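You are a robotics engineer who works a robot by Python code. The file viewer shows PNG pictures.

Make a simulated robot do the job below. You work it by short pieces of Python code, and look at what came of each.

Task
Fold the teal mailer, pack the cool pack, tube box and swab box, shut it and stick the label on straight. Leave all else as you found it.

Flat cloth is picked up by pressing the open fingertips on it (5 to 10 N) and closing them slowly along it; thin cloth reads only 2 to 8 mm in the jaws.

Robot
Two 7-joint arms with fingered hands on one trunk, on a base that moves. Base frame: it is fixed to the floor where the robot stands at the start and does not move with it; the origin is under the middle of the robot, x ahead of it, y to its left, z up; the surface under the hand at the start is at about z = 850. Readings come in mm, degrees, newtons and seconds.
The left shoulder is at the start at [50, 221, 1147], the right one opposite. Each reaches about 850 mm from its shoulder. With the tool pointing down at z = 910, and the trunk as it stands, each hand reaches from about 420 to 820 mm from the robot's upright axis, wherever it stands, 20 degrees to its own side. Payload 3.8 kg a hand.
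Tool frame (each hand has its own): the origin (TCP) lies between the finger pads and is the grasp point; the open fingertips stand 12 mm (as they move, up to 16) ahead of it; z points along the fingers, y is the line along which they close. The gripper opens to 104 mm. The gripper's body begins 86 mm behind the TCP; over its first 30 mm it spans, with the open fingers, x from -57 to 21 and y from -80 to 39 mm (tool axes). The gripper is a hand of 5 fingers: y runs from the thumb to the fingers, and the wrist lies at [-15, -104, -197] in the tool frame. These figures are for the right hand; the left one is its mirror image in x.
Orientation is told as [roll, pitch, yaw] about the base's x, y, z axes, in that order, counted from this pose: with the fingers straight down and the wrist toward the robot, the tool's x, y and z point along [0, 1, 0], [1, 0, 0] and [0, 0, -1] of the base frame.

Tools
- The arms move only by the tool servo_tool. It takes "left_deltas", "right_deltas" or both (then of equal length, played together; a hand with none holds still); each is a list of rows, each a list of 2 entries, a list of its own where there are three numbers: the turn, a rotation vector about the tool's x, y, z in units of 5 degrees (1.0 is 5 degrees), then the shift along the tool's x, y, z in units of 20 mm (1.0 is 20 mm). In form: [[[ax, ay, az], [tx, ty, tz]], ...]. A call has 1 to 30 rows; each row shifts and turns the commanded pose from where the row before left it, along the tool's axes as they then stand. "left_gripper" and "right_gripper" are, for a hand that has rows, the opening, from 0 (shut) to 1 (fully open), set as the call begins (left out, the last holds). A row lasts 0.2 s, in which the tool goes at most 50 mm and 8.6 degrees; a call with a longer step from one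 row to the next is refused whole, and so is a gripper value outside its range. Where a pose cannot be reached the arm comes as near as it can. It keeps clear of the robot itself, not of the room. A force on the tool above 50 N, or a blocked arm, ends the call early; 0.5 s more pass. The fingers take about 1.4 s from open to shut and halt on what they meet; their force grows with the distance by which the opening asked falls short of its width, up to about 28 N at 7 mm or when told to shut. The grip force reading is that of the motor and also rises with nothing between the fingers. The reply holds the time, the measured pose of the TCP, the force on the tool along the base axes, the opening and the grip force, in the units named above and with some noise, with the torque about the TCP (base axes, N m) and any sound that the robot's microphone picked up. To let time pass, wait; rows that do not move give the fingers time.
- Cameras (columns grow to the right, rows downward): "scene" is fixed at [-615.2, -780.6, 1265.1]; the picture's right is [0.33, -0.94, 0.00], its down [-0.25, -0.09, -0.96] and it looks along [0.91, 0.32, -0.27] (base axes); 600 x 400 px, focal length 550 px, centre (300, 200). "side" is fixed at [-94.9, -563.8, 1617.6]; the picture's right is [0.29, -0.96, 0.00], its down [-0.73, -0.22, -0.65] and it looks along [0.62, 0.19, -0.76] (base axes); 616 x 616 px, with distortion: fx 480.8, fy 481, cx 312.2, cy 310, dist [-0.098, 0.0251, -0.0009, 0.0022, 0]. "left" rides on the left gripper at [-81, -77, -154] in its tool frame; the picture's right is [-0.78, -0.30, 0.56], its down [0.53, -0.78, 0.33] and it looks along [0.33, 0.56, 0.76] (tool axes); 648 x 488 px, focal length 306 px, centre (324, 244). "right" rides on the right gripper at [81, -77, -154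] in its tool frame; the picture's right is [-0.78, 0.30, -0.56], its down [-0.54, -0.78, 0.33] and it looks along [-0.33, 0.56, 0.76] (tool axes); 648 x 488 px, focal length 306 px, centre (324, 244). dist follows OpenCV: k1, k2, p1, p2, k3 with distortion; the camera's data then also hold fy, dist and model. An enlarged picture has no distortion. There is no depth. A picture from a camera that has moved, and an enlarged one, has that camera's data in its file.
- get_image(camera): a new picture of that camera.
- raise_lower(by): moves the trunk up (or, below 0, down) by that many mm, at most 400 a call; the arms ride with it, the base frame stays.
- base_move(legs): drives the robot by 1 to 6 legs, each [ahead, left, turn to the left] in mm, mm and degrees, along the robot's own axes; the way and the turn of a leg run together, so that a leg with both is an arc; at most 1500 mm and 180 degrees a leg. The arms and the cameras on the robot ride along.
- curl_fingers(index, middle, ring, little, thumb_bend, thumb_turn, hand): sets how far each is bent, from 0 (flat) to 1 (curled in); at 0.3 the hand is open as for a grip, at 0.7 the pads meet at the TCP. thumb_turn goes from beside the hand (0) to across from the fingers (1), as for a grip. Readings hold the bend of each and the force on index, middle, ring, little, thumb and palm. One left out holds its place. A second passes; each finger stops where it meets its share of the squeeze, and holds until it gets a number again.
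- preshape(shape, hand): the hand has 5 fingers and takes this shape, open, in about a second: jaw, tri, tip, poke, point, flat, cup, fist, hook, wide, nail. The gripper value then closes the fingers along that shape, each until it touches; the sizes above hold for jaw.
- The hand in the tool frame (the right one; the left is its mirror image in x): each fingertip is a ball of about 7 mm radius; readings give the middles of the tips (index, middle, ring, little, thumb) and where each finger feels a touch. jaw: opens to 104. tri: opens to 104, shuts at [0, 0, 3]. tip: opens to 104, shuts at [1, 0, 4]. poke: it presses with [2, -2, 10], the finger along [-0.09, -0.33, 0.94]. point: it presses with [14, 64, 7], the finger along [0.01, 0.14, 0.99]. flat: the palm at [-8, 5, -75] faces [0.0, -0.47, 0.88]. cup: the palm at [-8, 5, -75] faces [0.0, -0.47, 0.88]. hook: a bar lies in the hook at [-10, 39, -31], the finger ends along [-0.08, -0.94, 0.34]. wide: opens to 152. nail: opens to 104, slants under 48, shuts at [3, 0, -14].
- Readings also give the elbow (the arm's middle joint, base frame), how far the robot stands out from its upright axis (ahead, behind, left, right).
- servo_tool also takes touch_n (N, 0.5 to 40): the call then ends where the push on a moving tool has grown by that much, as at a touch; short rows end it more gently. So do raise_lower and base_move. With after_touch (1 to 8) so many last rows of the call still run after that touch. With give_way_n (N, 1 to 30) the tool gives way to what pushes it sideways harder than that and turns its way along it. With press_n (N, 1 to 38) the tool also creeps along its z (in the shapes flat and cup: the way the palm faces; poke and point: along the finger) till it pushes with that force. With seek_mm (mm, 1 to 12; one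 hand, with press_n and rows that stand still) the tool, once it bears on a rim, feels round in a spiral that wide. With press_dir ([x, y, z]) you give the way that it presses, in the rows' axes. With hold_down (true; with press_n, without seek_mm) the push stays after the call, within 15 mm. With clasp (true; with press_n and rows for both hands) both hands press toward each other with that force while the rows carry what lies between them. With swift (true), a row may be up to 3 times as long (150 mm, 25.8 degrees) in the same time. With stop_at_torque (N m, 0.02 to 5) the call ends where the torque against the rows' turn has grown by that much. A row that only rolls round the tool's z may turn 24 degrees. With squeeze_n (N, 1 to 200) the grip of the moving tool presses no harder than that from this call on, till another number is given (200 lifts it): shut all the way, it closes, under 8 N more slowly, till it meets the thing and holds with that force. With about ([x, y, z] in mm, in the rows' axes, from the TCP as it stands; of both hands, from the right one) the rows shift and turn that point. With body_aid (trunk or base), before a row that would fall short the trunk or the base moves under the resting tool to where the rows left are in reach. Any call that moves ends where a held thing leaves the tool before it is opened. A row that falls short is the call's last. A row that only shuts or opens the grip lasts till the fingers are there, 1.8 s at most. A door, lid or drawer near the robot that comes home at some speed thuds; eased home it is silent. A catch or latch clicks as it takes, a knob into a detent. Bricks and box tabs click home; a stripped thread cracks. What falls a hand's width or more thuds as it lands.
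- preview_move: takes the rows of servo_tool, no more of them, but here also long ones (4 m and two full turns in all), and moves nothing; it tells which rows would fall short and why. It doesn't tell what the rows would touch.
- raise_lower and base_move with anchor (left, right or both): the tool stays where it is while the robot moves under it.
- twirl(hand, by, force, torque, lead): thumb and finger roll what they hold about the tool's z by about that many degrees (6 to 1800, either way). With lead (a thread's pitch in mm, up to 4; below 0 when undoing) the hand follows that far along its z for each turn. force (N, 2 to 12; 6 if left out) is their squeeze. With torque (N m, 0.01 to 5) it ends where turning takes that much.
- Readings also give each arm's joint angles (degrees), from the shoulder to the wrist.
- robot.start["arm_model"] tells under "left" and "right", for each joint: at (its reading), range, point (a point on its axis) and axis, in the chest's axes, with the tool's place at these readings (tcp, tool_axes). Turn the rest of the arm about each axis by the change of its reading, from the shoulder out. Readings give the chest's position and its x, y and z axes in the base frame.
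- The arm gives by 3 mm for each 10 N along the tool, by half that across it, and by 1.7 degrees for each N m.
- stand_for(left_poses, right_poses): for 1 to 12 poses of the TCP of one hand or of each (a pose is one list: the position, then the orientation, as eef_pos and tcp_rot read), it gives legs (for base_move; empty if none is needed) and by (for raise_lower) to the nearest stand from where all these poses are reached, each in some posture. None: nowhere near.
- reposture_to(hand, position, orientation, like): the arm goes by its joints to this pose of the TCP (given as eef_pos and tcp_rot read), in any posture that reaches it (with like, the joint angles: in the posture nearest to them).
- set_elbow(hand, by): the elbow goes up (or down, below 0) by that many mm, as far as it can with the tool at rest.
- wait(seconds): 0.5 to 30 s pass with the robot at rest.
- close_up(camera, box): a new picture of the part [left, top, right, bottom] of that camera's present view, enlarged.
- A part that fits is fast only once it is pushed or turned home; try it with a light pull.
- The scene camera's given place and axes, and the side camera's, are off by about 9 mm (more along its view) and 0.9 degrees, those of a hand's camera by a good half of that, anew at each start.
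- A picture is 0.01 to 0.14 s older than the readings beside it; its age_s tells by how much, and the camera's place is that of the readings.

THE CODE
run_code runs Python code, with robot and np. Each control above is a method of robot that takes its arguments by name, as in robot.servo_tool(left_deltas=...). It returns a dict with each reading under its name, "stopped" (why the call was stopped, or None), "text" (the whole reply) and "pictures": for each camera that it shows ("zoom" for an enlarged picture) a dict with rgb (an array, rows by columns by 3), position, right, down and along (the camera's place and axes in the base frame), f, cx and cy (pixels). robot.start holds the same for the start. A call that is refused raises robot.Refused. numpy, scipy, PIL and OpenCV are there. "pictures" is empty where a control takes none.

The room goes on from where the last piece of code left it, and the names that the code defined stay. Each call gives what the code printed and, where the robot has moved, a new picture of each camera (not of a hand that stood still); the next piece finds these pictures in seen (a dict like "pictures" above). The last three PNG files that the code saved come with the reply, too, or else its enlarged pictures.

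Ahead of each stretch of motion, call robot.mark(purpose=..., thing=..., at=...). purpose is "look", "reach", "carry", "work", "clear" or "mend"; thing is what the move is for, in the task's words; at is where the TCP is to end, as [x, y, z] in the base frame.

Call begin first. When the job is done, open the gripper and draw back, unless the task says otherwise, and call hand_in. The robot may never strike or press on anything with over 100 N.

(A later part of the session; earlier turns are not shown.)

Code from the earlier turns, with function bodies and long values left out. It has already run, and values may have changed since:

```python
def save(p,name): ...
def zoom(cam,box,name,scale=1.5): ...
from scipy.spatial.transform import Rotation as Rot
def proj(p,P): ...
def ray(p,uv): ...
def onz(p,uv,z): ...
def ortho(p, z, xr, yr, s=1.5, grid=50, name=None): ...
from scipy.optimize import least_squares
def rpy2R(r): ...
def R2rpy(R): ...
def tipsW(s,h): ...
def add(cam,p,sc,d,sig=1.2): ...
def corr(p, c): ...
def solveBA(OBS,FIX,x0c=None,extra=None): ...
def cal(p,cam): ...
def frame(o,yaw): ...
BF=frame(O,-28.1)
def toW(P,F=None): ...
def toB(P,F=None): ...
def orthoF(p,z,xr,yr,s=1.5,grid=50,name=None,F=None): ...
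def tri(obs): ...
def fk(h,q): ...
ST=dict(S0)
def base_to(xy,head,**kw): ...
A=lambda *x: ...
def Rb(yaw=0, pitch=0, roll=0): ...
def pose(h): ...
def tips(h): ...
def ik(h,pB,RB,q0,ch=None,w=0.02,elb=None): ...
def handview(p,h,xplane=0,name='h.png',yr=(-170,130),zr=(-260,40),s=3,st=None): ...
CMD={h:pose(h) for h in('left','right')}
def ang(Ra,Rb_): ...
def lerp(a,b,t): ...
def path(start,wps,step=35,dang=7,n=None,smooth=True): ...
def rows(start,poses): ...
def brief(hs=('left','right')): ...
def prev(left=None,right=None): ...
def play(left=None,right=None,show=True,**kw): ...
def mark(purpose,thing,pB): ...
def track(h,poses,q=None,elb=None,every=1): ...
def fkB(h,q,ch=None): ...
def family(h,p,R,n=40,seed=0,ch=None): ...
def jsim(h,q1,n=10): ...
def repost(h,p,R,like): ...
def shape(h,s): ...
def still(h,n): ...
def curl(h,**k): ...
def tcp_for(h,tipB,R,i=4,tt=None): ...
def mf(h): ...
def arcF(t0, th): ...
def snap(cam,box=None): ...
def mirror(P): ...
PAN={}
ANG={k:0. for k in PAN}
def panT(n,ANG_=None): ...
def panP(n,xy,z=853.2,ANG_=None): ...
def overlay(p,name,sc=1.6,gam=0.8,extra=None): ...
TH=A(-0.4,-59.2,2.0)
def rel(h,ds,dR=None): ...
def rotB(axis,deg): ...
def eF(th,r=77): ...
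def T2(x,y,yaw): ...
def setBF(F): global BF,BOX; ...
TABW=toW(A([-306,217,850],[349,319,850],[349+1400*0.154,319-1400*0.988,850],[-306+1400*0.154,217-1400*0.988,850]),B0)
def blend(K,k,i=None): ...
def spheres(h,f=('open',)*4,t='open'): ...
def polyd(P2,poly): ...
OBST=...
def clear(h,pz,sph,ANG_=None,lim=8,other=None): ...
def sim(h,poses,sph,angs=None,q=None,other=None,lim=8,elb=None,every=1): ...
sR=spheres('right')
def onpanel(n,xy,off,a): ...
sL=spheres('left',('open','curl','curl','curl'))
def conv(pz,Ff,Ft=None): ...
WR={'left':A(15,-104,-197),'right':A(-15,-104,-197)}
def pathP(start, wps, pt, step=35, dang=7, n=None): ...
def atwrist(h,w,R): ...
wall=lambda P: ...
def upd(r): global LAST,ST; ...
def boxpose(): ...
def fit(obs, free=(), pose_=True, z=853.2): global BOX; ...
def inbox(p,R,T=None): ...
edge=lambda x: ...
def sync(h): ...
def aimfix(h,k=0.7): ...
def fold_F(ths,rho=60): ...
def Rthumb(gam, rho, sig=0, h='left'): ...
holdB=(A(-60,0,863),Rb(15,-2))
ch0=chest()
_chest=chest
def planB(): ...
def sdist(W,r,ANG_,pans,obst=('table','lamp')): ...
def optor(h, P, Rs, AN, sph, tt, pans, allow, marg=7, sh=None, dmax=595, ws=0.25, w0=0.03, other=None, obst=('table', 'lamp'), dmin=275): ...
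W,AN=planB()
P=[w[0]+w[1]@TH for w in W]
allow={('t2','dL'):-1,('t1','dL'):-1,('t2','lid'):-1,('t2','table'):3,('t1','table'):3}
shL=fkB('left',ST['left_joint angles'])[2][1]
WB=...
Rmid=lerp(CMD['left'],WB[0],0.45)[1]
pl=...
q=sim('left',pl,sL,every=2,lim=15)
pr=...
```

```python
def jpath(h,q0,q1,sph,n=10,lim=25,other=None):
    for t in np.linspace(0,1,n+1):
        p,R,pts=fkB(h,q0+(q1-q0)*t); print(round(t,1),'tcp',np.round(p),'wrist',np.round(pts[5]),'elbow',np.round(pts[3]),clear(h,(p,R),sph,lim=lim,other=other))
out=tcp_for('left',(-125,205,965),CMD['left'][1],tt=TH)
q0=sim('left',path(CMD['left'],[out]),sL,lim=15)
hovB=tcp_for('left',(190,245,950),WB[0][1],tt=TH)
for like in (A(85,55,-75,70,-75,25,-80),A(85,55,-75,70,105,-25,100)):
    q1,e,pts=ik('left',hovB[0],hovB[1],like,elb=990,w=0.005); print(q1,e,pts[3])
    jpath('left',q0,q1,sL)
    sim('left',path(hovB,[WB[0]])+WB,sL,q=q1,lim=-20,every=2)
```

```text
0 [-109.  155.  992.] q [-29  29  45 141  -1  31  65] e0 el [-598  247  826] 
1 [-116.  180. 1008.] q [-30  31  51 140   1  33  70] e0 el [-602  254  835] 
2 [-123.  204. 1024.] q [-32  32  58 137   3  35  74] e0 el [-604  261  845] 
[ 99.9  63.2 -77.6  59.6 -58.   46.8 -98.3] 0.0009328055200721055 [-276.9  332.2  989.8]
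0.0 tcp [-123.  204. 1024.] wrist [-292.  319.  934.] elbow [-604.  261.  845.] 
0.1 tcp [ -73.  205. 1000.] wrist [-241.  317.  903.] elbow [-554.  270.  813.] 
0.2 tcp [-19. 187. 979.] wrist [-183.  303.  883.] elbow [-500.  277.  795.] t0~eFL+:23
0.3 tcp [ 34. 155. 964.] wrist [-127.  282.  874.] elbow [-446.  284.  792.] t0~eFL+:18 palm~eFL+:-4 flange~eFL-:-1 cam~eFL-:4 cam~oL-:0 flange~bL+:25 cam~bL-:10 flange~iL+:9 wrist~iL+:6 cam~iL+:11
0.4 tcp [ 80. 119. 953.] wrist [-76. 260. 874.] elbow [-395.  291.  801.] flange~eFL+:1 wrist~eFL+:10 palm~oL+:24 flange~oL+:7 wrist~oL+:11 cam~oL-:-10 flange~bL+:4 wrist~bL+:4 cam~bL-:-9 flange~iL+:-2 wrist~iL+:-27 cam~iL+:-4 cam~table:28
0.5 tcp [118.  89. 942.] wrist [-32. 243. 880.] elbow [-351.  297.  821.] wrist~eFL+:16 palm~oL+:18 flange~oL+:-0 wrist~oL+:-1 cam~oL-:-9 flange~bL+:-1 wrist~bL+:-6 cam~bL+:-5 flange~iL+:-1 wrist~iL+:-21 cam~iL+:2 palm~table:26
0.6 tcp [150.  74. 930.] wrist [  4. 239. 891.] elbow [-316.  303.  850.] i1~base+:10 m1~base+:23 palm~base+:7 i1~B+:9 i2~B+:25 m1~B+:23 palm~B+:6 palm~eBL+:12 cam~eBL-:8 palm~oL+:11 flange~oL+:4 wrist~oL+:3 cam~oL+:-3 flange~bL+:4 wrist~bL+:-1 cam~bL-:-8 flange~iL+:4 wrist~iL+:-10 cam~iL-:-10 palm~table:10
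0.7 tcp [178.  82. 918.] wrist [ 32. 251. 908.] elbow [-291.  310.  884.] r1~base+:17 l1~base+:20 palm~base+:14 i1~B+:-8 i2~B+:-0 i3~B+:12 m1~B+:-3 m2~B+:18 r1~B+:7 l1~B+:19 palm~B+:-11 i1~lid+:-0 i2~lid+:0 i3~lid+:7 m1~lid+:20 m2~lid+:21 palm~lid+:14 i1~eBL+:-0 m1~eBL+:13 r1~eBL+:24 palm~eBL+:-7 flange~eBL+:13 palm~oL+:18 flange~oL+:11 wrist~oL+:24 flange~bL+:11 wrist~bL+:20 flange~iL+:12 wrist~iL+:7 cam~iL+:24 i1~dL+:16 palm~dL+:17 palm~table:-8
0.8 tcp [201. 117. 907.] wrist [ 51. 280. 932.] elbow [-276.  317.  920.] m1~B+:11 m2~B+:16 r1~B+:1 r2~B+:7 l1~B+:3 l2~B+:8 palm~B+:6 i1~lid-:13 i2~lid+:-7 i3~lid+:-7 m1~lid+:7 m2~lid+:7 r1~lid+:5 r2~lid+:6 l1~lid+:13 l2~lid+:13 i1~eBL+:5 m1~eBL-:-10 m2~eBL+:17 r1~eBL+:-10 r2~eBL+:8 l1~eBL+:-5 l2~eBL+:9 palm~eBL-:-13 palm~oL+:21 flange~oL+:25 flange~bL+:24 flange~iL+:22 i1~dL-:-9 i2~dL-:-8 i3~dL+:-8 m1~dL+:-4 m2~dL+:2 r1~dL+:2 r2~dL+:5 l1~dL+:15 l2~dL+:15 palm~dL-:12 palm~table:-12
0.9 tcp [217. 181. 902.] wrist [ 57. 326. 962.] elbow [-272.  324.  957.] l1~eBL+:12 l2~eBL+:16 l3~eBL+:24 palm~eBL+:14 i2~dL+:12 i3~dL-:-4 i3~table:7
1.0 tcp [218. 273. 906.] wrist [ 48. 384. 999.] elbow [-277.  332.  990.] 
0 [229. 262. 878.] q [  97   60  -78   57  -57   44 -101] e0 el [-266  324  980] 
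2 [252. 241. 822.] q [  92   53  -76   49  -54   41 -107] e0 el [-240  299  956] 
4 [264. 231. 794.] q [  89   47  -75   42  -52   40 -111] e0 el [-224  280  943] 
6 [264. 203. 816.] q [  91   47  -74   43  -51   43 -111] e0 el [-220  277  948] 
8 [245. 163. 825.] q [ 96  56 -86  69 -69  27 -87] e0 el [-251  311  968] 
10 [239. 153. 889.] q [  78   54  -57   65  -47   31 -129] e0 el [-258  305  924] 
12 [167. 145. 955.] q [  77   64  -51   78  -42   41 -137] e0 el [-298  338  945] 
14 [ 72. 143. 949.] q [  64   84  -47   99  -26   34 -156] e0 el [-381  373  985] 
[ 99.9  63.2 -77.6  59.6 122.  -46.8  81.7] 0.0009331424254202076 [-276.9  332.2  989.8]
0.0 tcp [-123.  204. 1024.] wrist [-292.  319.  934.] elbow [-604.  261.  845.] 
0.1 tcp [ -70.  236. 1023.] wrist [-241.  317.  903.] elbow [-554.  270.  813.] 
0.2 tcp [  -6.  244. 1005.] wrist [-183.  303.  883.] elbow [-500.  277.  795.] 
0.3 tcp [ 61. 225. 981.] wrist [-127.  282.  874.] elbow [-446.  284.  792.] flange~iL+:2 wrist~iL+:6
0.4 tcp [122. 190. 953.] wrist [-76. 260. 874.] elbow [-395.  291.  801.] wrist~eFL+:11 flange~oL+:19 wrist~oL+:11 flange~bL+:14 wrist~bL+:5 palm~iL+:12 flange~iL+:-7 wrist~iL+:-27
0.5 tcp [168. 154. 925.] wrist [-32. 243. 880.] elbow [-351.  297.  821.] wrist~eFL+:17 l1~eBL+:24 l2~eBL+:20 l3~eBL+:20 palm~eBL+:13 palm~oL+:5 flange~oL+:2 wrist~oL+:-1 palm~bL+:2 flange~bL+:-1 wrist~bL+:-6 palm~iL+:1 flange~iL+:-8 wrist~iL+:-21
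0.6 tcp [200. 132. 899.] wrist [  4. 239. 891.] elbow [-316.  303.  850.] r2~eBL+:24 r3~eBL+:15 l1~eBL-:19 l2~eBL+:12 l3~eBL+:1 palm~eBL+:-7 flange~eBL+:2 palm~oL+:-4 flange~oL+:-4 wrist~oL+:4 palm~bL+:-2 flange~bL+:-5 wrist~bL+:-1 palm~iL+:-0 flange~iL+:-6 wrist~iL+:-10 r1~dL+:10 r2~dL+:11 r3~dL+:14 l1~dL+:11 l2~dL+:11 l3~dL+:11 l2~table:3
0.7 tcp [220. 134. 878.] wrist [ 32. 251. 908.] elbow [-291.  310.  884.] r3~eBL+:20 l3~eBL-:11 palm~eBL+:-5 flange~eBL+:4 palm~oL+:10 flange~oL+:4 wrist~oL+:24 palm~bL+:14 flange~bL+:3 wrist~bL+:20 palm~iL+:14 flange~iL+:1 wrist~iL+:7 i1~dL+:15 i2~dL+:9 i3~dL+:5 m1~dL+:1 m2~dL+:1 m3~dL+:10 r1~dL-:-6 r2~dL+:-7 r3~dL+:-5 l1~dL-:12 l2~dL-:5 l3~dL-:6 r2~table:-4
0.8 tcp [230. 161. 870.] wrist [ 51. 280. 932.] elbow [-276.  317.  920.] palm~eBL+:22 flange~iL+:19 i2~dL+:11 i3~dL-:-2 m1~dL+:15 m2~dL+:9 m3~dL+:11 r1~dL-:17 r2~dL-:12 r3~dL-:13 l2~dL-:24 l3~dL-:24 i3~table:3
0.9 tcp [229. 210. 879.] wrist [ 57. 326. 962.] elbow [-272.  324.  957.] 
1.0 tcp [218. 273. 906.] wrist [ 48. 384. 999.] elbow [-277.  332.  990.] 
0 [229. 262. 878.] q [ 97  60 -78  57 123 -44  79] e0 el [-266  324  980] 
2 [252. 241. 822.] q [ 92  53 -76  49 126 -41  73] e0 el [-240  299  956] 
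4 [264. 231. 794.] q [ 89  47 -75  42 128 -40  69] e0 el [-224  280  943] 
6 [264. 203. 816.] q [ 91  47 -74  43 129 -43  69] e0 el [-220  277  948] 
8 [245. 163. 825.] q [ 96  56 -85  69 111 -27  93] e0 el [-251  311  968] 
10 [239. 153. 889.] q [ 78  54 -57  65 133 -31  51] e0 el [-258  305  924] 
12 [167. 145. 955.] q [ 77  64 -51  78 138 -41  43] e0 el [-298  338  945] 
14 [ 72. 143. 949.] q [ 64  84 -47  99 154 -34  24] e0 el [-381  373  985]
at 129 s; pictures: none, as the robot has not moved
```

```python
Rout=lerp(CMD['left'],WB[0],0.25)[1]
out=tcp_for('left',(-70,265,1030),Rout,tt=TH)
po=path(CMD['left'],[tcp_for('left',(-118,170,955),CMD['left'][1],tt=TH),out],step=32)
q0=sim('left',po,sL,lim=15,every=2)
hovB=tcp_for('left',(175,255,1000),WB[0][1],tt=TH)
q1,e,pts=ik('left',hovB[0],hovB[1],A(100,63,-78,60,122,-47,82),elb=1020,w=0.005); print(q1,e,pts[3])
jpath('left',q0,q1,sL,lim=40,other=(sR,pose('right')))
sim('left',path(hovB,[WB[0]])+WB,sL,q=q1,lim=-20,every=3)
print(prev(left=po).split('\n')[0])
```

```text
0 [-109.  151.  996.] q [-29  30  45 142  -1  30  66] e0 el [-598  248  826] 
2 [-100.  196. 1028.] q [-31  36  56 139   5  26  77] e0 el [-593  275  849] 
4 [ -73.  242. 1053.] q [-36  45  66 133  12  18  90] e0 el [-578  311  888] 
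6 [ -45.  288. 1078.] q [-48  55  79 125  18  14 106] e0 el [-565  340  945] 
[113.6  66.5 -90.   62.1 125.8 -49.4  83.9] 0.0002234151612880689 [-290.5  340.5 1019.8]
0.0 tcp [ -45.  288. 1078.] wrist [-246.  369. 1024.] elbow [-565.  340.  945.] 
0.1 tcp [ -11.  334. 1055.] wrist [-218.  383.  985.] elbow [-535.  342.  906.] 
0.2 tcp [  34.  350. 1017.] wrist [-178.  382.  953.] elbow [-496.  342.  879.] 
0.3 tcp [ 85. 338. 978.] wrist [-132.  369.  931.] elbow [-453.  341.  864.] 
0.4 tcp [132. 306. 945.] wrist [-86. 350. 921.] elbow [-410.  339.  863.] 
0.5 tcp [170. 266. 921.] wrist [-44. 331. 922.] elbow [-369.  338.  873.] palm~iL+:27 flange~iL+:30 wrist~iL+:34
0.6 tcp [196. 233. 905.] wrist [ -9. 318. 933.] elbow [-335.  337.  893.] palm~iL+:16 flange~iL+:24 wrist~iL+:38
0.7 tcp [211. 215. 900.] wrist [ 18. 316. 951.] elbow [-309.  336.  921.] palm~iL+:30 flange~iL+:34
0.8 tcp [217. 219. 905.] wrist [ 35. 328. 977.] elbow [-293.  337.  953.] i3~lamp:45
0.9 tcp [214. 243. 923.] wrist [  41.  355. 1010.] elbow [-287.  338.  987.] i3~lamp:39
1.0 tcp [203. 283. 956.] wrist [  33.  394. 1049.] elbow [-290.  341. 1020.] 
0 [213. 274. 929.] q [110  65 -90  61 127 -46  82] e0 el [-282  336 1012] 
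3 [244. 248. 848.] q [100  57 -88  53 133 -39  74] e0 el [-250  312  981] 
6 [264. 231. 794.] q [ 94  48 -85  42 137 -38  66] e0 el [-223  281  954] 
9 [252. 175. 818.] q [ 96  51 -87  54 136 -37  72] e0 el [-232  293  963] 
12 [239. 153. 889.] q [ 84  55 -67  65 143 -29  46] e0 el [-257  309  940] 
15 [113. 144. 960.] q [ 80  77 -60  91 149 -36  33] e0 el [-346  363  977] 
16 [ 72. 143. 949.] q [ 76  85 -60  99 157 -34  22] e0 el [-381  373  991] 
every row is in reach
at 131 s; pictures: scene, side
```

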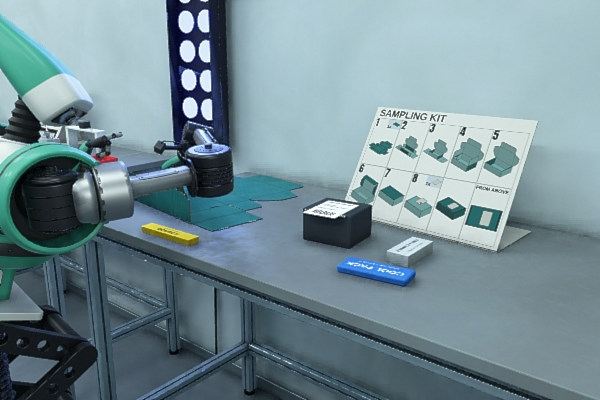

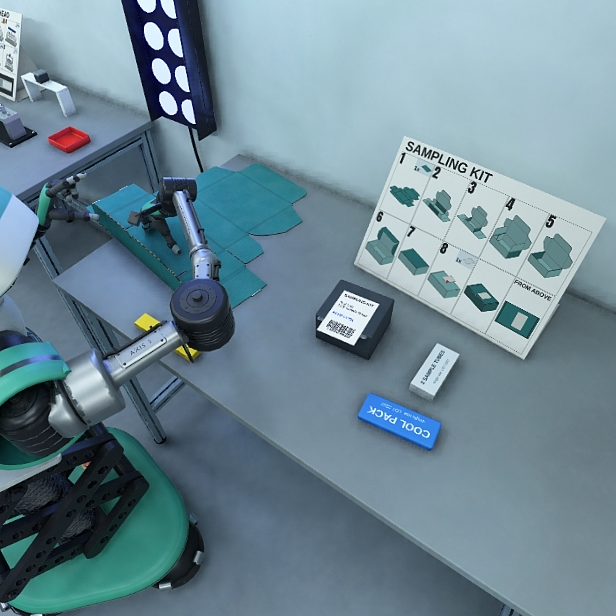

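```python
holdB=(A(-63,-2,863),Rb(14,-2))
pr=path(CMD['right'],[((-10,5,885),Rb(90,2)),((-25,3,958),Rb(68,0)),((-57,0,955),Rb(25,-2)),(holdB[0]+[0,0,40],holdB[1]),(holdB[0]+[0,0,12],holdB[1])],step=24,dang=7.5)
po=path(CMD['left'],[tcp_for('left',(-118,170,955),CMD['left'][1],tt=TH),out],n=len(pr))
print(len(pr),prev(po,pr).split('\n')[0])
mark('reach','teal mailer',holdB[0])
play(po,pr); print(tips('right'))
sync('left'); sync('right')
hovB=tcp_for('left',(175,258,985),WB[0][1],tt=TH)
q1,e,pts=ik('left',hovB[0],hovB[1],A(110,66,-90,62,126,-49,84),elb=1025,w=0.005); print(q1,e,pts[3])
jpath('left',np.array(ST['left_joint angles']),q1,sL,lim=40,other=(sR,pose('right')))
```

```text
14 every row is in reach
left p [ -44.2  288.9 1077.9] ypr [ 39.6  54.4 -70.3] err [ 0.8  0.4 -0.4] 0.1 F [ 0.3 -0.2 -0.3] w 96.2 ff [0.0, 0.0, 0.0, 0.0, 0.0, 0.1]
   q [-49.0, 54.9, 80.2, 124.6, 17.9, 13.6, 105.9] elbow [-564.5  342.5  946.9]
right p [-62.4  -2.9 874.1] ypr [13.9 -3.1 -1.7] err [ 0.6 -0.9 -0.9] 2.0 F [0.8 0.9 0.4] w 103.9 ff [0.0, 0.0, 0.0, 0.0, 0.0, 0.0]
   q [145.0, 3.3, -107.8, 102.4, 88.2, -65.7, 86.3] elbow [-192.7 -345.3 1172. ]
  > left joints allow a turn about the tool's z of: [340.0, -20.0]
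  > right joints allow a turn about the tool's z of: [80.0, -160.0]
[[  -6.8   16.7  867.3]
 [  -2.8    0.7  867.2]
 [   1.4  -15.7  872. ]
 [   4.4  -29.4  892. ]
 [-121.   -16.9  875.3]]
[117.9  66.8 -99.1  62.1 132.1 -46.6  80.2] 0.00030926878886217076 [-291.2  340.8 1024.8]
0.0 tcp [ -44.  288. 1080.] wrist [-245.  370. 1025.] elbow [-563.  341.  947.] 
0.1 tcp [  -9.  332. 1053.] wrist [-215.  382.  983.] elbow [-533.  342.  907.] 
0.2 tcp [  38.  345. 1012.] wrist [-174.  379.  948.] elbow [-493.  341.  878.] 
0.3 tcp [ 90. 327. 971.] wrist [-126.  362.  924.] elbow [-449.  340.  864.] 
0.4 tcp [137. 289. 936.] wrist [-79. 340. 912.] elbow [-405.  339.  862.] palm~iL+:40 flange~iL+:37 wrist~iL+:32
0.5 tcp [174. 245. 910.] wrist [-37. 319. 912.] elbow [-364.  337.  874.] l3~iL+:39 palm~iL+:8 flange~iL+:14 wrist~iL+:19
0.6 tcp [198. 211. 892.] wrist [ -3. 305. 921.] elbow [-330.  336.  895.] r2~eBL+:38 r3~eBL+:38 l2~eBL+:33 l3~eBL+:33 palm~iL+:6 flange~iL+:10 wrist~iL+:22
0.7 tcp [211. 196. 884.] wrist [ 23. 305. 938.] elbow [-305.  335.  924.] r2~eBL+:38 r3~eBL+:35 l2~eBL+:28 l3~eBL+:27 palm~iL+:19 flange~iL+:19 wrist~iL+:39 i3~dL+:34 i3~table:43
0.8 tcp [216. 206. 888.] wrist [ 39. 320. 963.] elbow [-290.  336.  958.] l2~eBL+:38 l3~eBL+:38 palm~iL+:37 flange~iL+:40
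0.9 tcp [214. 237. 907.] wrist [ 44. 352. 995.] elbow [-285.  338.  992.] i3~lamp:44
1.0 tcp [203. 286. 941.] wrist [  33.  397. 1034.] elbow [-291.  341. 1025.]
at 136 s; pictures: scene, right, left, side
```

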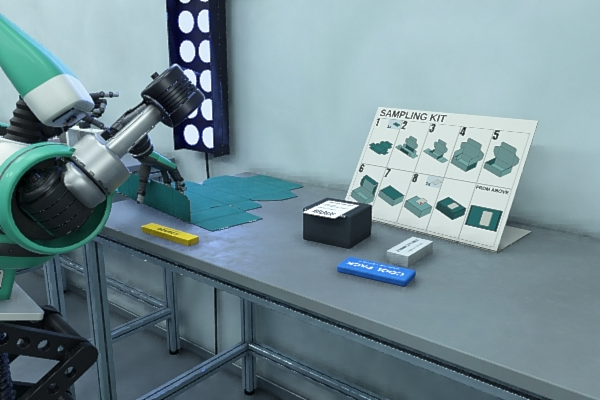

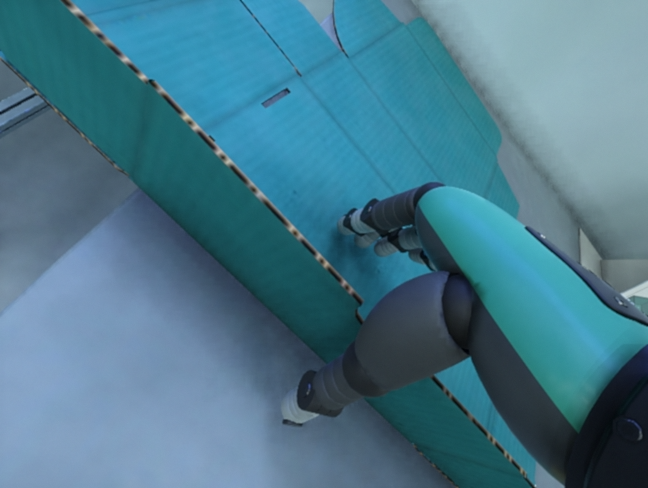

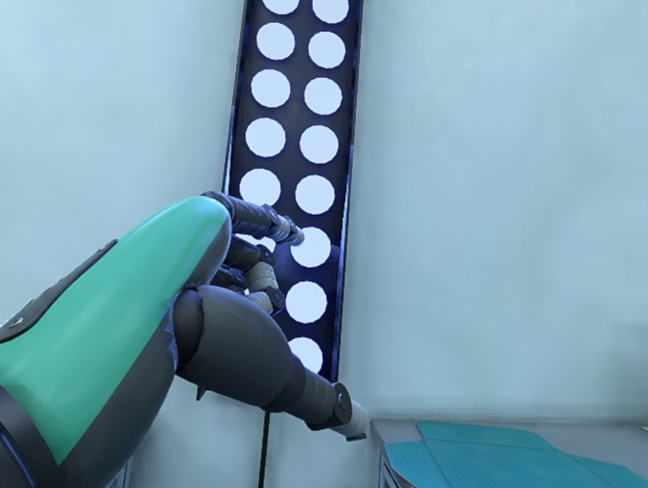

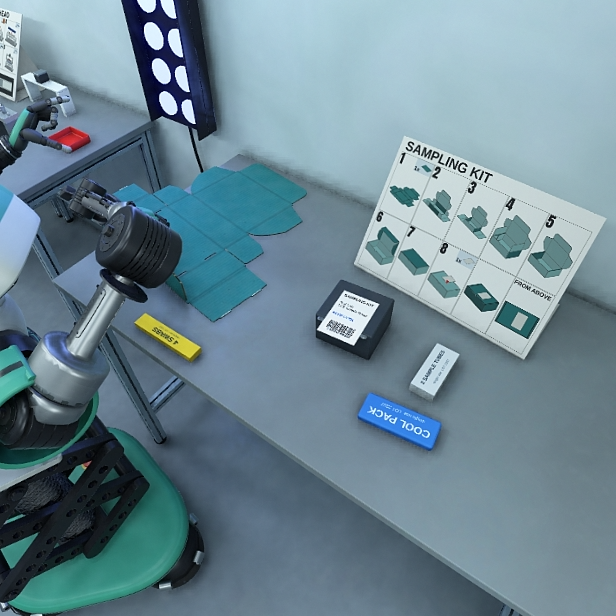

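```python
hovB=tcp_for('left',(165,275,1005),WB[0][1],tt=TH)
q1,e,pts=ik('left',hovB[0],hovB[1],A(105,66,-80,62,120,-52,88),elb=1005,w=0.005); print(q1,e,pts[3])
jpath('left',np.array(ST['left_joint angles']),q1,sL,lim=35,other=(sR,pose('right')))
mark('reach','teal mailer back wall',WB[1][0])
try:
    repost('left',hovB[0],hovB[1],q1); brief(['left'])
    mark('work','teal mailer',holdB[0])
    w=path(CMD['right'],[(holdB[0]+[0,0,1],holdB[1])],n=2)
    play(right=w+[w[-1]]*6,press_n=18,hold_down=True); print(tips('right'))
except robot.Refused as e: print(e)
```

```text
[104.8  67.8 -75.2  60.9 119.9 -54.5  83.8] 0.00011487996697070432 [-294.7  343.4 1005. ]
0.0 tcp [ -44.  288. 1080.] wrist [-245.  370. 1025.] elbow [-563.  341.  947.] 
0.1 tcp [ -11.  340. 1060.] wrist [-219.  386.  991.] elbow [-535.  342.  910.] 
0.2 tcp [  31.  365. 1025.] wrist [-183.  390.  962.] elbow [-499.  343.  884.] 
0.3 tcp [ 78. 364. 986.] wrist [-141.  384.  942.] elbow [-459.  343.  870.] 
0.4 tcp [124. 343. 952.] wrist [-97. 372. 932.] elbow [-418.  342.  866.] 
0.5 tcp [162. 312. 927.] wrist [-57. 359. 933.] elbow [-380.  341.  874.] 
0.6 tcp [189. 283. 911.] wrist [-22. 350. 943.] elbow [-347.  340.  891.] 
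0.7 tcp [204. 265. 906.] wrist [  5. 349. 962.] elbow [-321.  340.  915.] 
0.8 tcp [210. 262. 912.] wrist [ 22. 360. 987.] elbow [-304.  340.  944.] 
0.9 tcp [206. 275. 931.] wrist [  29.  381. 1018.] elbow [-295.  342.  975.] 
1.0 tcp [193. 303. 961.] wrist [  23.  414. 1054.] elbow [-295.  343. 1005.] 
left p [192.7 303.4 959.7] ypr [ 42.1 -48.3 -78.6] err [-0.2  0.7 -1. ] 0.3 F [-0.3  0.8  0. ] w 96.3 ff [0.1, 0.0, 0.0, 0.0, 0.0, 0.0]
   q [99.0, 66.7, -66.6, 60.5, 115.2, -56.2, 84.7] elbow [-291.9  341.   996.6]
right p [-63.5  -3.1 864.9] ypr [14.   0.5 -0.4] err [0. 0. 0.] 0.0 F [-3.3 -3.7 18.4] w 104.0 ff [0.2, 19.3, 0.0, 0.0, 0.0, 0.0]
   q [144.4, 3.5, -109.8, 105.7, 81.9, -63.2, 92.5] elbow [-198.1 -351.3 1171.2]
  > left_mean force: [-0.15, -0.09, -0.13]
  > right_mean force: [-4.62, -1.9, 18.6]
  > right_touch: [-, [-8.1, 61.1, 12.3], -, -, -]
  > right joints allow a turn about the tool's z of: [90.0, -170.0]
[[  -7.7   16.7  862. ]
 [  -3.6    0.7  861.5]
 [   0.4  -15.9  865.9]
 [   2.2  -30.3  885.5]
 [-120.5  -16.9  862.8]]
at 144 s; pictures: scene, right, left, side
```

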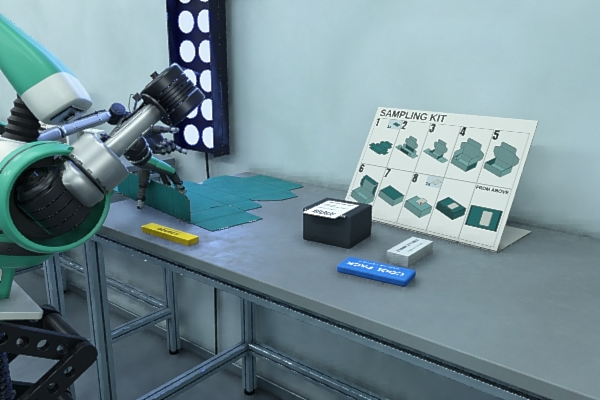

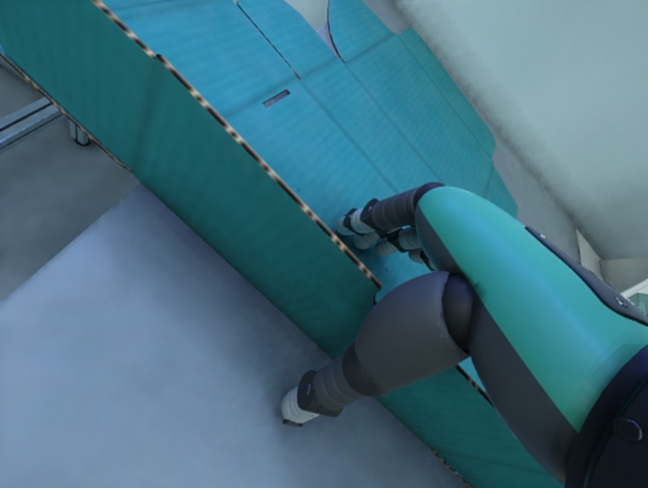

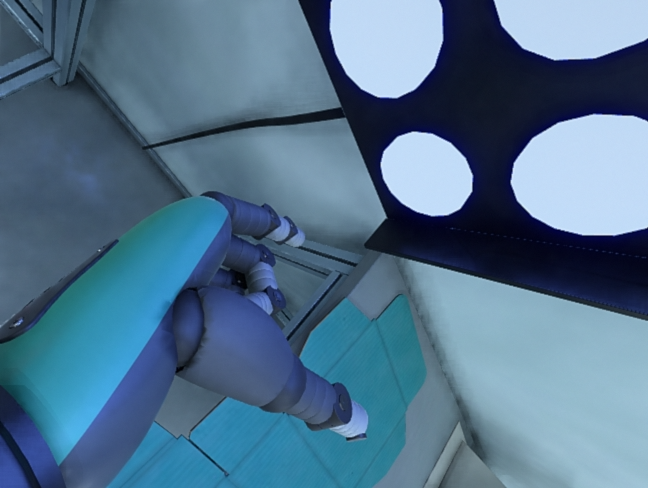

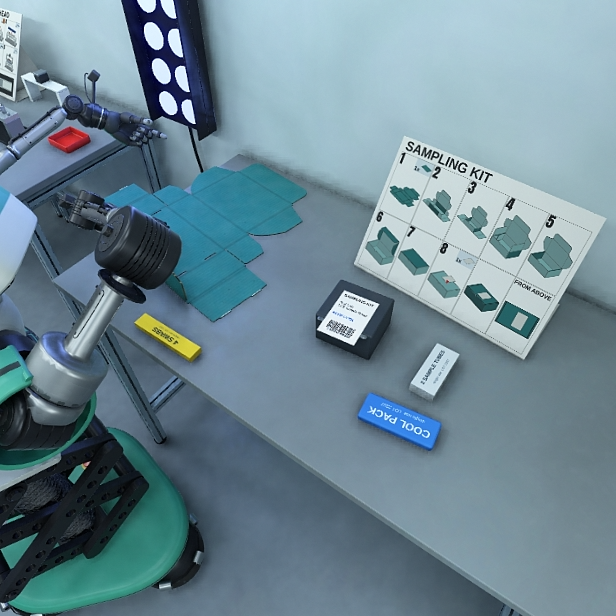

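```python
sync('left')
pl=path(CMD['left'],[tcp_for('left',(180,248,930),WB[0][1],tt=TH),tcp_for('left',(225,215,865),WB[0][1],tt=TH),tcp_for('left',(236,200,838),WB[0][1],tt=TH)],step=28)
sim('left',pl,sL,lim=25)
play(left=pl); print(tips('left')[4])
overlay(snap('left'),'v1.png',1.8,extra=[toB(TABW)])
overlay(snap('side',[150,120,290,250]),'v2.png',1.5,extra=[toB(TABW)])
```

```text
0 [196. 293. 939.] q [ 96  66 -67  62 116 -53  84] e0 el [-294  341  991] 
1 [201. 286. 916.] q [ 94  66 -67  62 117 -50  83] e0 el [-292  339  983] 
2 [206. 278. 892.] q [ 91  64 -68  62 118 -47  82] e0 el [-288  336  976] 
3 [217. 269. 872.] q [ 90  62 -68  59 118 -46  80] e0 el [-278  328  968] 
4 [231. 259. 853.] q [ 89  58 -68  55 119 -44  78] e0 el [-264  317  960] 
5 [244. 249. 834.] q [ 88  54 -68  51 119 -43  76] e0 el [-249  304  952] 
6 [255. 239. 814.] q [ 87  50 -67  46 120 -43  73] e0 el [-236  289  944] t2~dL+:22
7 [264. 228. 794.] q [ 86  46 -67  42 121 -42  70] e0 el [-225  275  935] flange~iL+:21 wrist~iL+:17 t2~dL-:14 t2~table:21
left p [264.3 227.3 793.7] ypr [ 41.9 -48.9 -79.2] err [ 0.4 -0.4  0. ] 0.5 F [0.3 0.9 0. ] w 96.3 ff [0.0, 0.0, 0.0, 0.1, 0.0, 0.0]
   q [85.9, 46.0, -66.8, 41.6, 120.5, -41.8, 70.8] elbow [-222.5  275.6  932.7]
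  > right_touch: [-, [-8.2, 62.5, 10.9], -, -, -]
  > left joints allow a turn about the tool's z of: [70.0, -20.0]
[236.3 198.9 838. ]
at 150 s; pictures: scene, left, side, v1.png, v2.png
```

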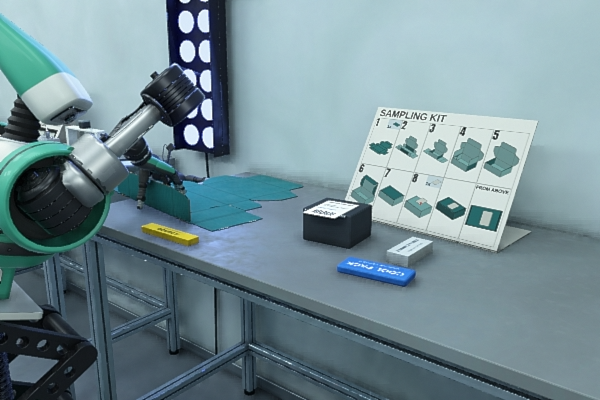

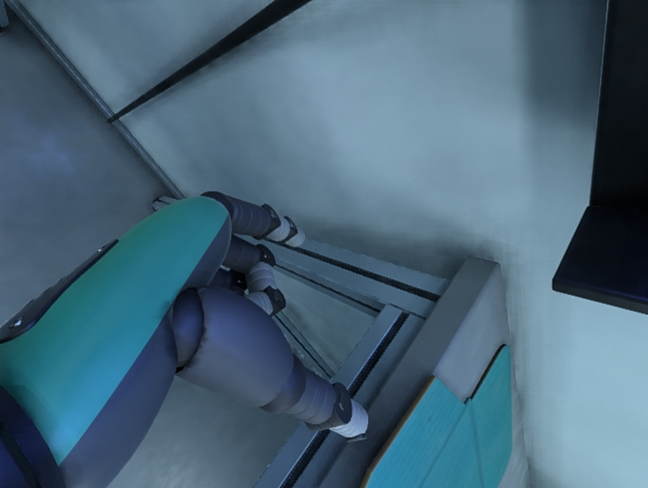

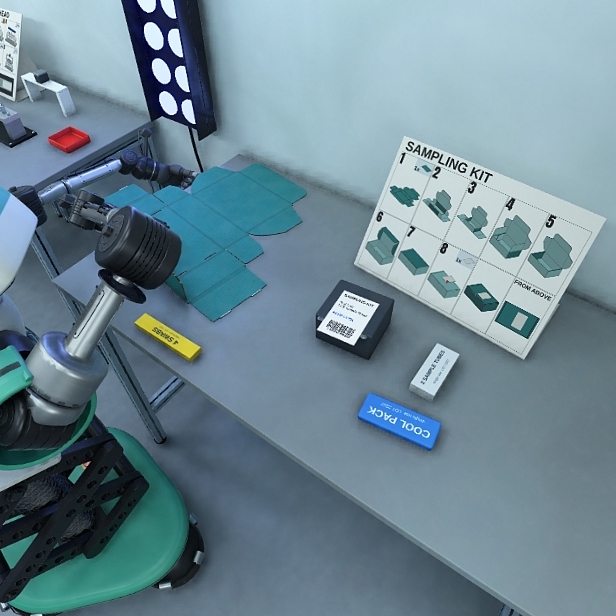

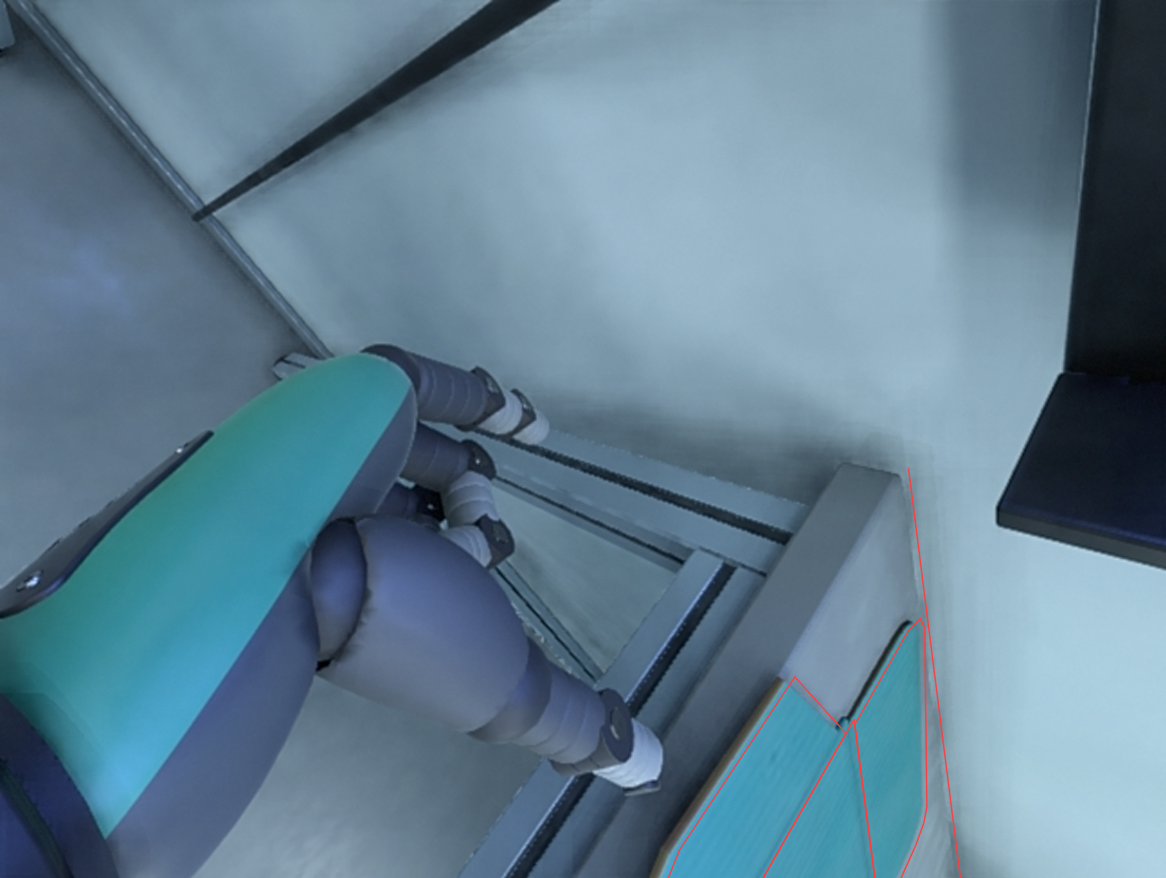

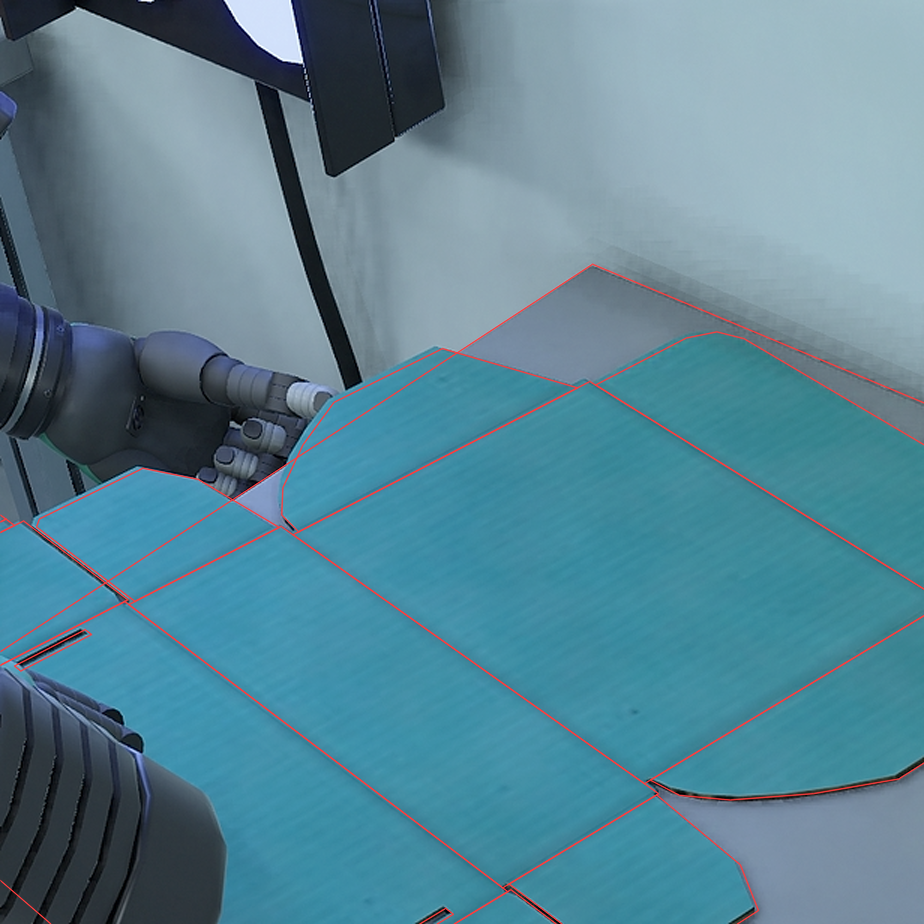

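```python
R_=lambda i:WB[i][1]
w=[tcp_for('left',p_,R,tt=TH) for p_,R in(((235,187,838),R_(1)),((234,179,838),R_(1)),((234,178.5,843),R_(1)),((234,178.5,851),R_(2)),((233,177,859),R_(2)),((230,170,864),R_(2)),((226,160,866),lerp(WB[2],WB[3],.5)[1]),((222,150,868),R_(3)))]
mark('work','teal mailer back wall',WB[-1][0])
play(left=w+[w[-1]]*2); print(tips('left')[4],mf('left'))
ANG['B']=8
overlay(snap('left'),'v1.png',1.6)
overlay(snap('side',[150,120,290,250]),'v2.png',1.5)
```

```text
left p [248.9 173.4 822.5] ypr [ 33.9 -50.9 -83.5] err [-2.8  0.8  0.5] 0.3 F [ 0.4 -0.1 -0.6] w 96.4 ff [0.1, 0.0, 0.1, 0.1, 1.5, 0.0]
   q [87.2, 50.7, -70.1, 55.3, 121.5, -40.1, 78.0] elbow [-238.   292.2  944.4]
  > left_mean force: [0.88, 0.04, -1.56]
  > left_touch: [-, -, -, -, [-4.1, -66.5, 5.2]]
  > right_mean force: [-6.13, -3.17, 18.0]
  > right_touch: [-, [-8.0, 62.2, 11.0], -, -, -]
  > left joints allow a turn about the tool's z of: [80.0, -30.0]
[219.7 151.3 868.6] [ 0.8  0.5 -1.6]
at 153 s; pictures: scene, left, side, v1.png, v2.png
```

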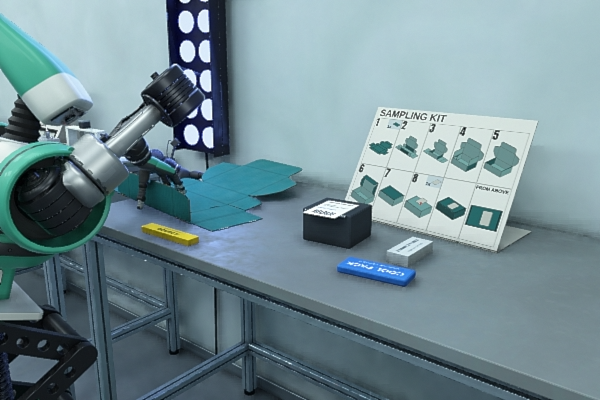

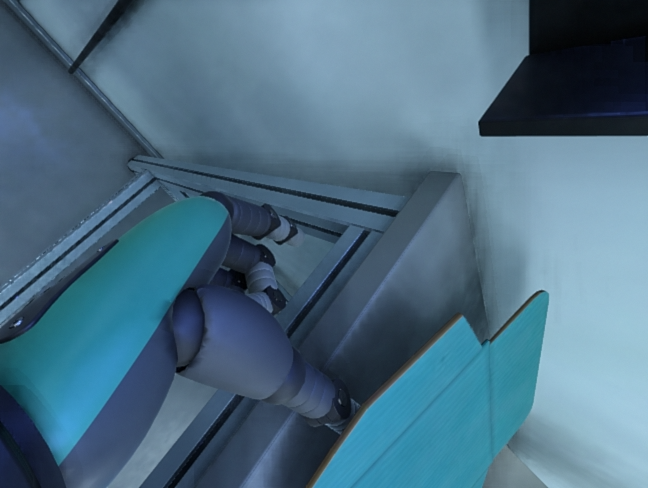

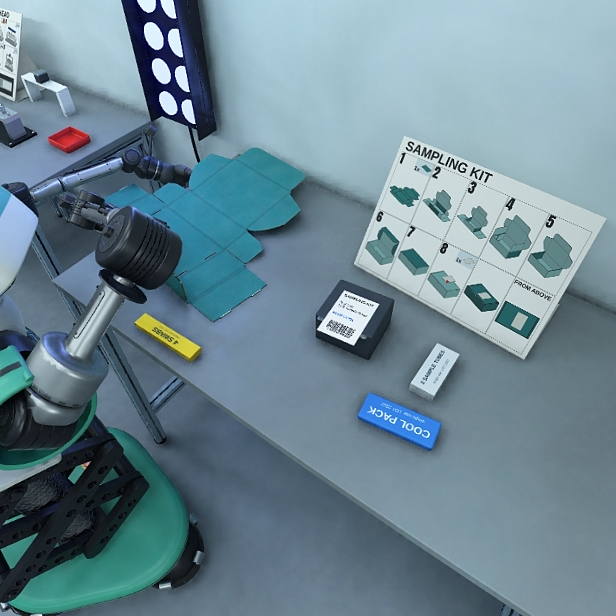

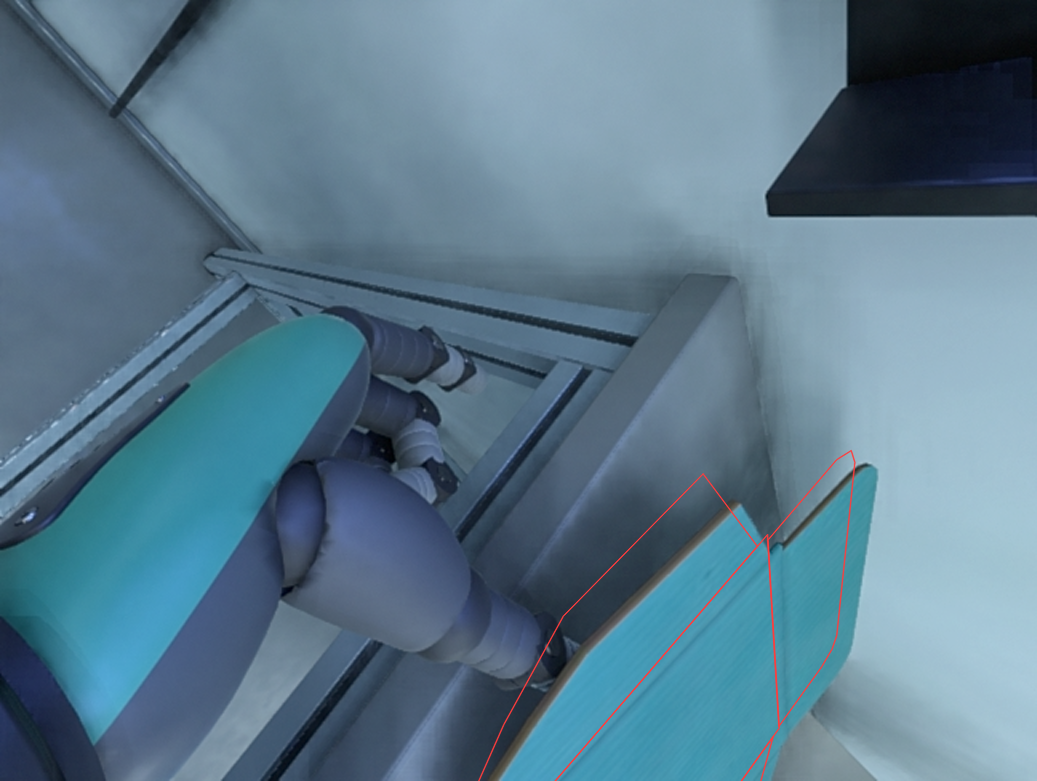

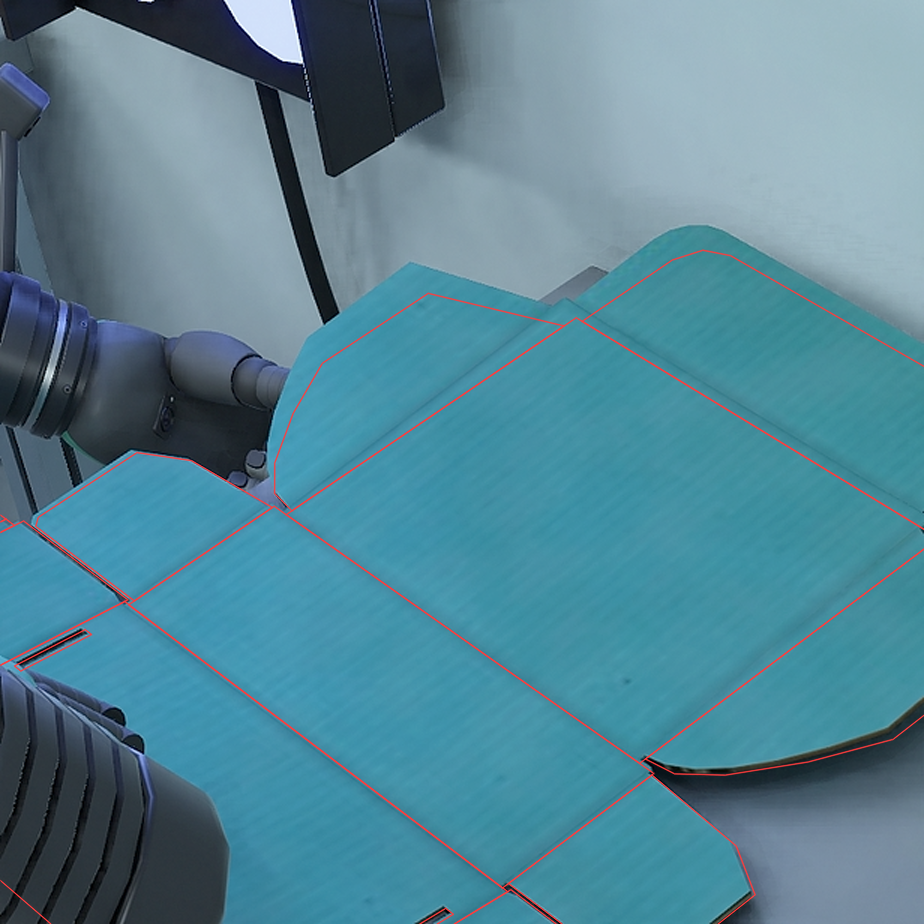

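```python
ths=[13,20,30,45,62,80,95,110,120,128]; AN2=[{'B':t} for t in ths]
P2=[onpanel('dL',(np.interp(t,[13,45],[215,202]),np.interp(t,[13,30],[136,127])),7.5,{'B':t}) for t in ths]
Rs=[WB[i][1] for i in(4,5,6,6,7,8,8,9,10,10)]
WB2=optor('left',P2,Rs,AN2,sL,TH,['base','B','lid','dL','eBL','oL','iL','eFL','tuck'],{**allow,('t2','dL'):-2,('t1','dL'):-2,('t2','lid'):-2},other=(sR,pose('right')),dmax=600,marg=9)
sim('left',WB2,sL,AN2,other=(sR,pose('right')),lim=7)
pl=path(CMD['left'],WB2[:7],step=17,dang=5); print(len(pl),prev(left=pl+WB2[7:]).split('\n')[0])
print(clear('right',pose('right'),sR,{**ANG,'B':128},lim=20))
```

```text
0 [245. 166. 834.] q [ 90  56 -76  68 108 -28  91] e0 el [-257  309  955] t1~dL-:-5 t2~dL-:-4 i3~table:7
1 [244. 163. 855.] q [ 88  58 -76  73 107 -20  89] e0 el [-267  316  955] t1~dL-:-6 t2~dL-:-4 i3~table:6
2 [243. 151. 884.] q [ 75  52 -51  65 125 -29  49] e0 el [-260  297  913] t2~lid-:6 t0~dL-:7 t1~dL-:-4 t2~dL-:-3 r2~table:8
3 [224. 144. 909.] q [ 73  51 -45  65 131 -37  41] e0 el [-262  298  910] t2~lid-:6 t1~dL-:-2 t2~dL-:-1
4 [199. 141. 934.] q [ 72  55 -43  70 133 -40  40] e0 el [-275  311  917] t2~lid-:6 t1~dL-:-2 t2~dL-:-1
5 [165. 138. 950.] q [ 69  61 -41  77 135 -41  39] e0 el [-299  328  924] t2~lid-:6 t1~dL-:-2 t2~dL-:-1
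6 [135. 137. 956.] q [ 65  66 -39  84 138 -40  37] e0 el [-322  342  932] t2~lid-:6 t1~dL-:-2 t2~dL-:-1
7 [105. 136. 953.] q [ 59  72 -36  91 142 -39  32] e0 el [-349  355  943] t2~lid-:6 t1~dL-:-1 t2~dL-:-1
8 [ 86. 136. 948.] q [ 54  76 -33  95 146 -38  27] e0 el [-365  362  953] t2~lid-:6 t1~dL-:-1 t2~dL-:-2
9 [ 72. 135. 942.] q [ 51  79 -32  97 149 -37  21] e0 el [-376  366  961] t2~lid-:6 t1~dL-:0 t2~dL-:-2
15 every row is in reach
i3~base+:1 m3~base+:1 r3~base+:5 t0~F-:7 t1~F-:12 palm~F+:18 r1~lid+:19 l1~lid+:19 palm~lid+:16 wrist~tuck+:15 m3~table:4
at 155 s; pictures: scene, side
```

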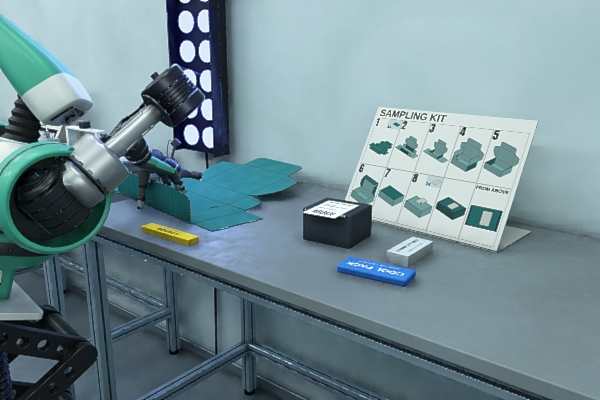

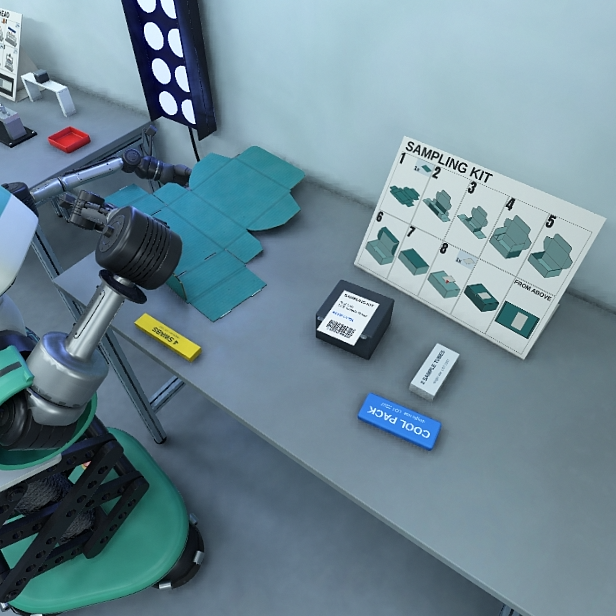

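```python
play(left=pl+[pl[-1]]*2); print(tips('left')[4],mf('left'),mf('right'))
ANG['B']=95
v1=snap('side',[90,90,330,330]); overlay(v1,'v1.png',1.7); v2=snap('scene',[110,60,330,250]); overlay(v2,'v2.png',2)
```

```text
left p [134.3 137.5 956.3] ypr [  7.9 -15.5 -90.5] err [-0.9  0.5  0.5] 0.5 F [ 1.4 -1.2 -0.9] w 97.4 ff [0.1, 0.0, 0.0, 0.0, 1.8, 0.0]
   q [66.6, 67.5, -42.2, 84.4, 141.7, -39.4, 34.8] elbow [-323.8  343.7  936.1]
  > left_mean force: [1.5, -1.24, 0.01]
  > left_touch: [-, -, -, -, [5.5, -69.5, 2.5]]
  > right_mean force: [-1.83, 0.96, 17.27]
  > right_touch: [-, [-8.3, 63.4, 11.1], -, -, -]
  > left joints allow a turn about the tool's z of: [100.0, -90.0]
[ 77.3 130.1 972. ] [ 1.9 -0.4  0. ] [-2.1 -0.  17.3]
at 162 s; pictures: scene, left, side, v1.png, v2.png
```

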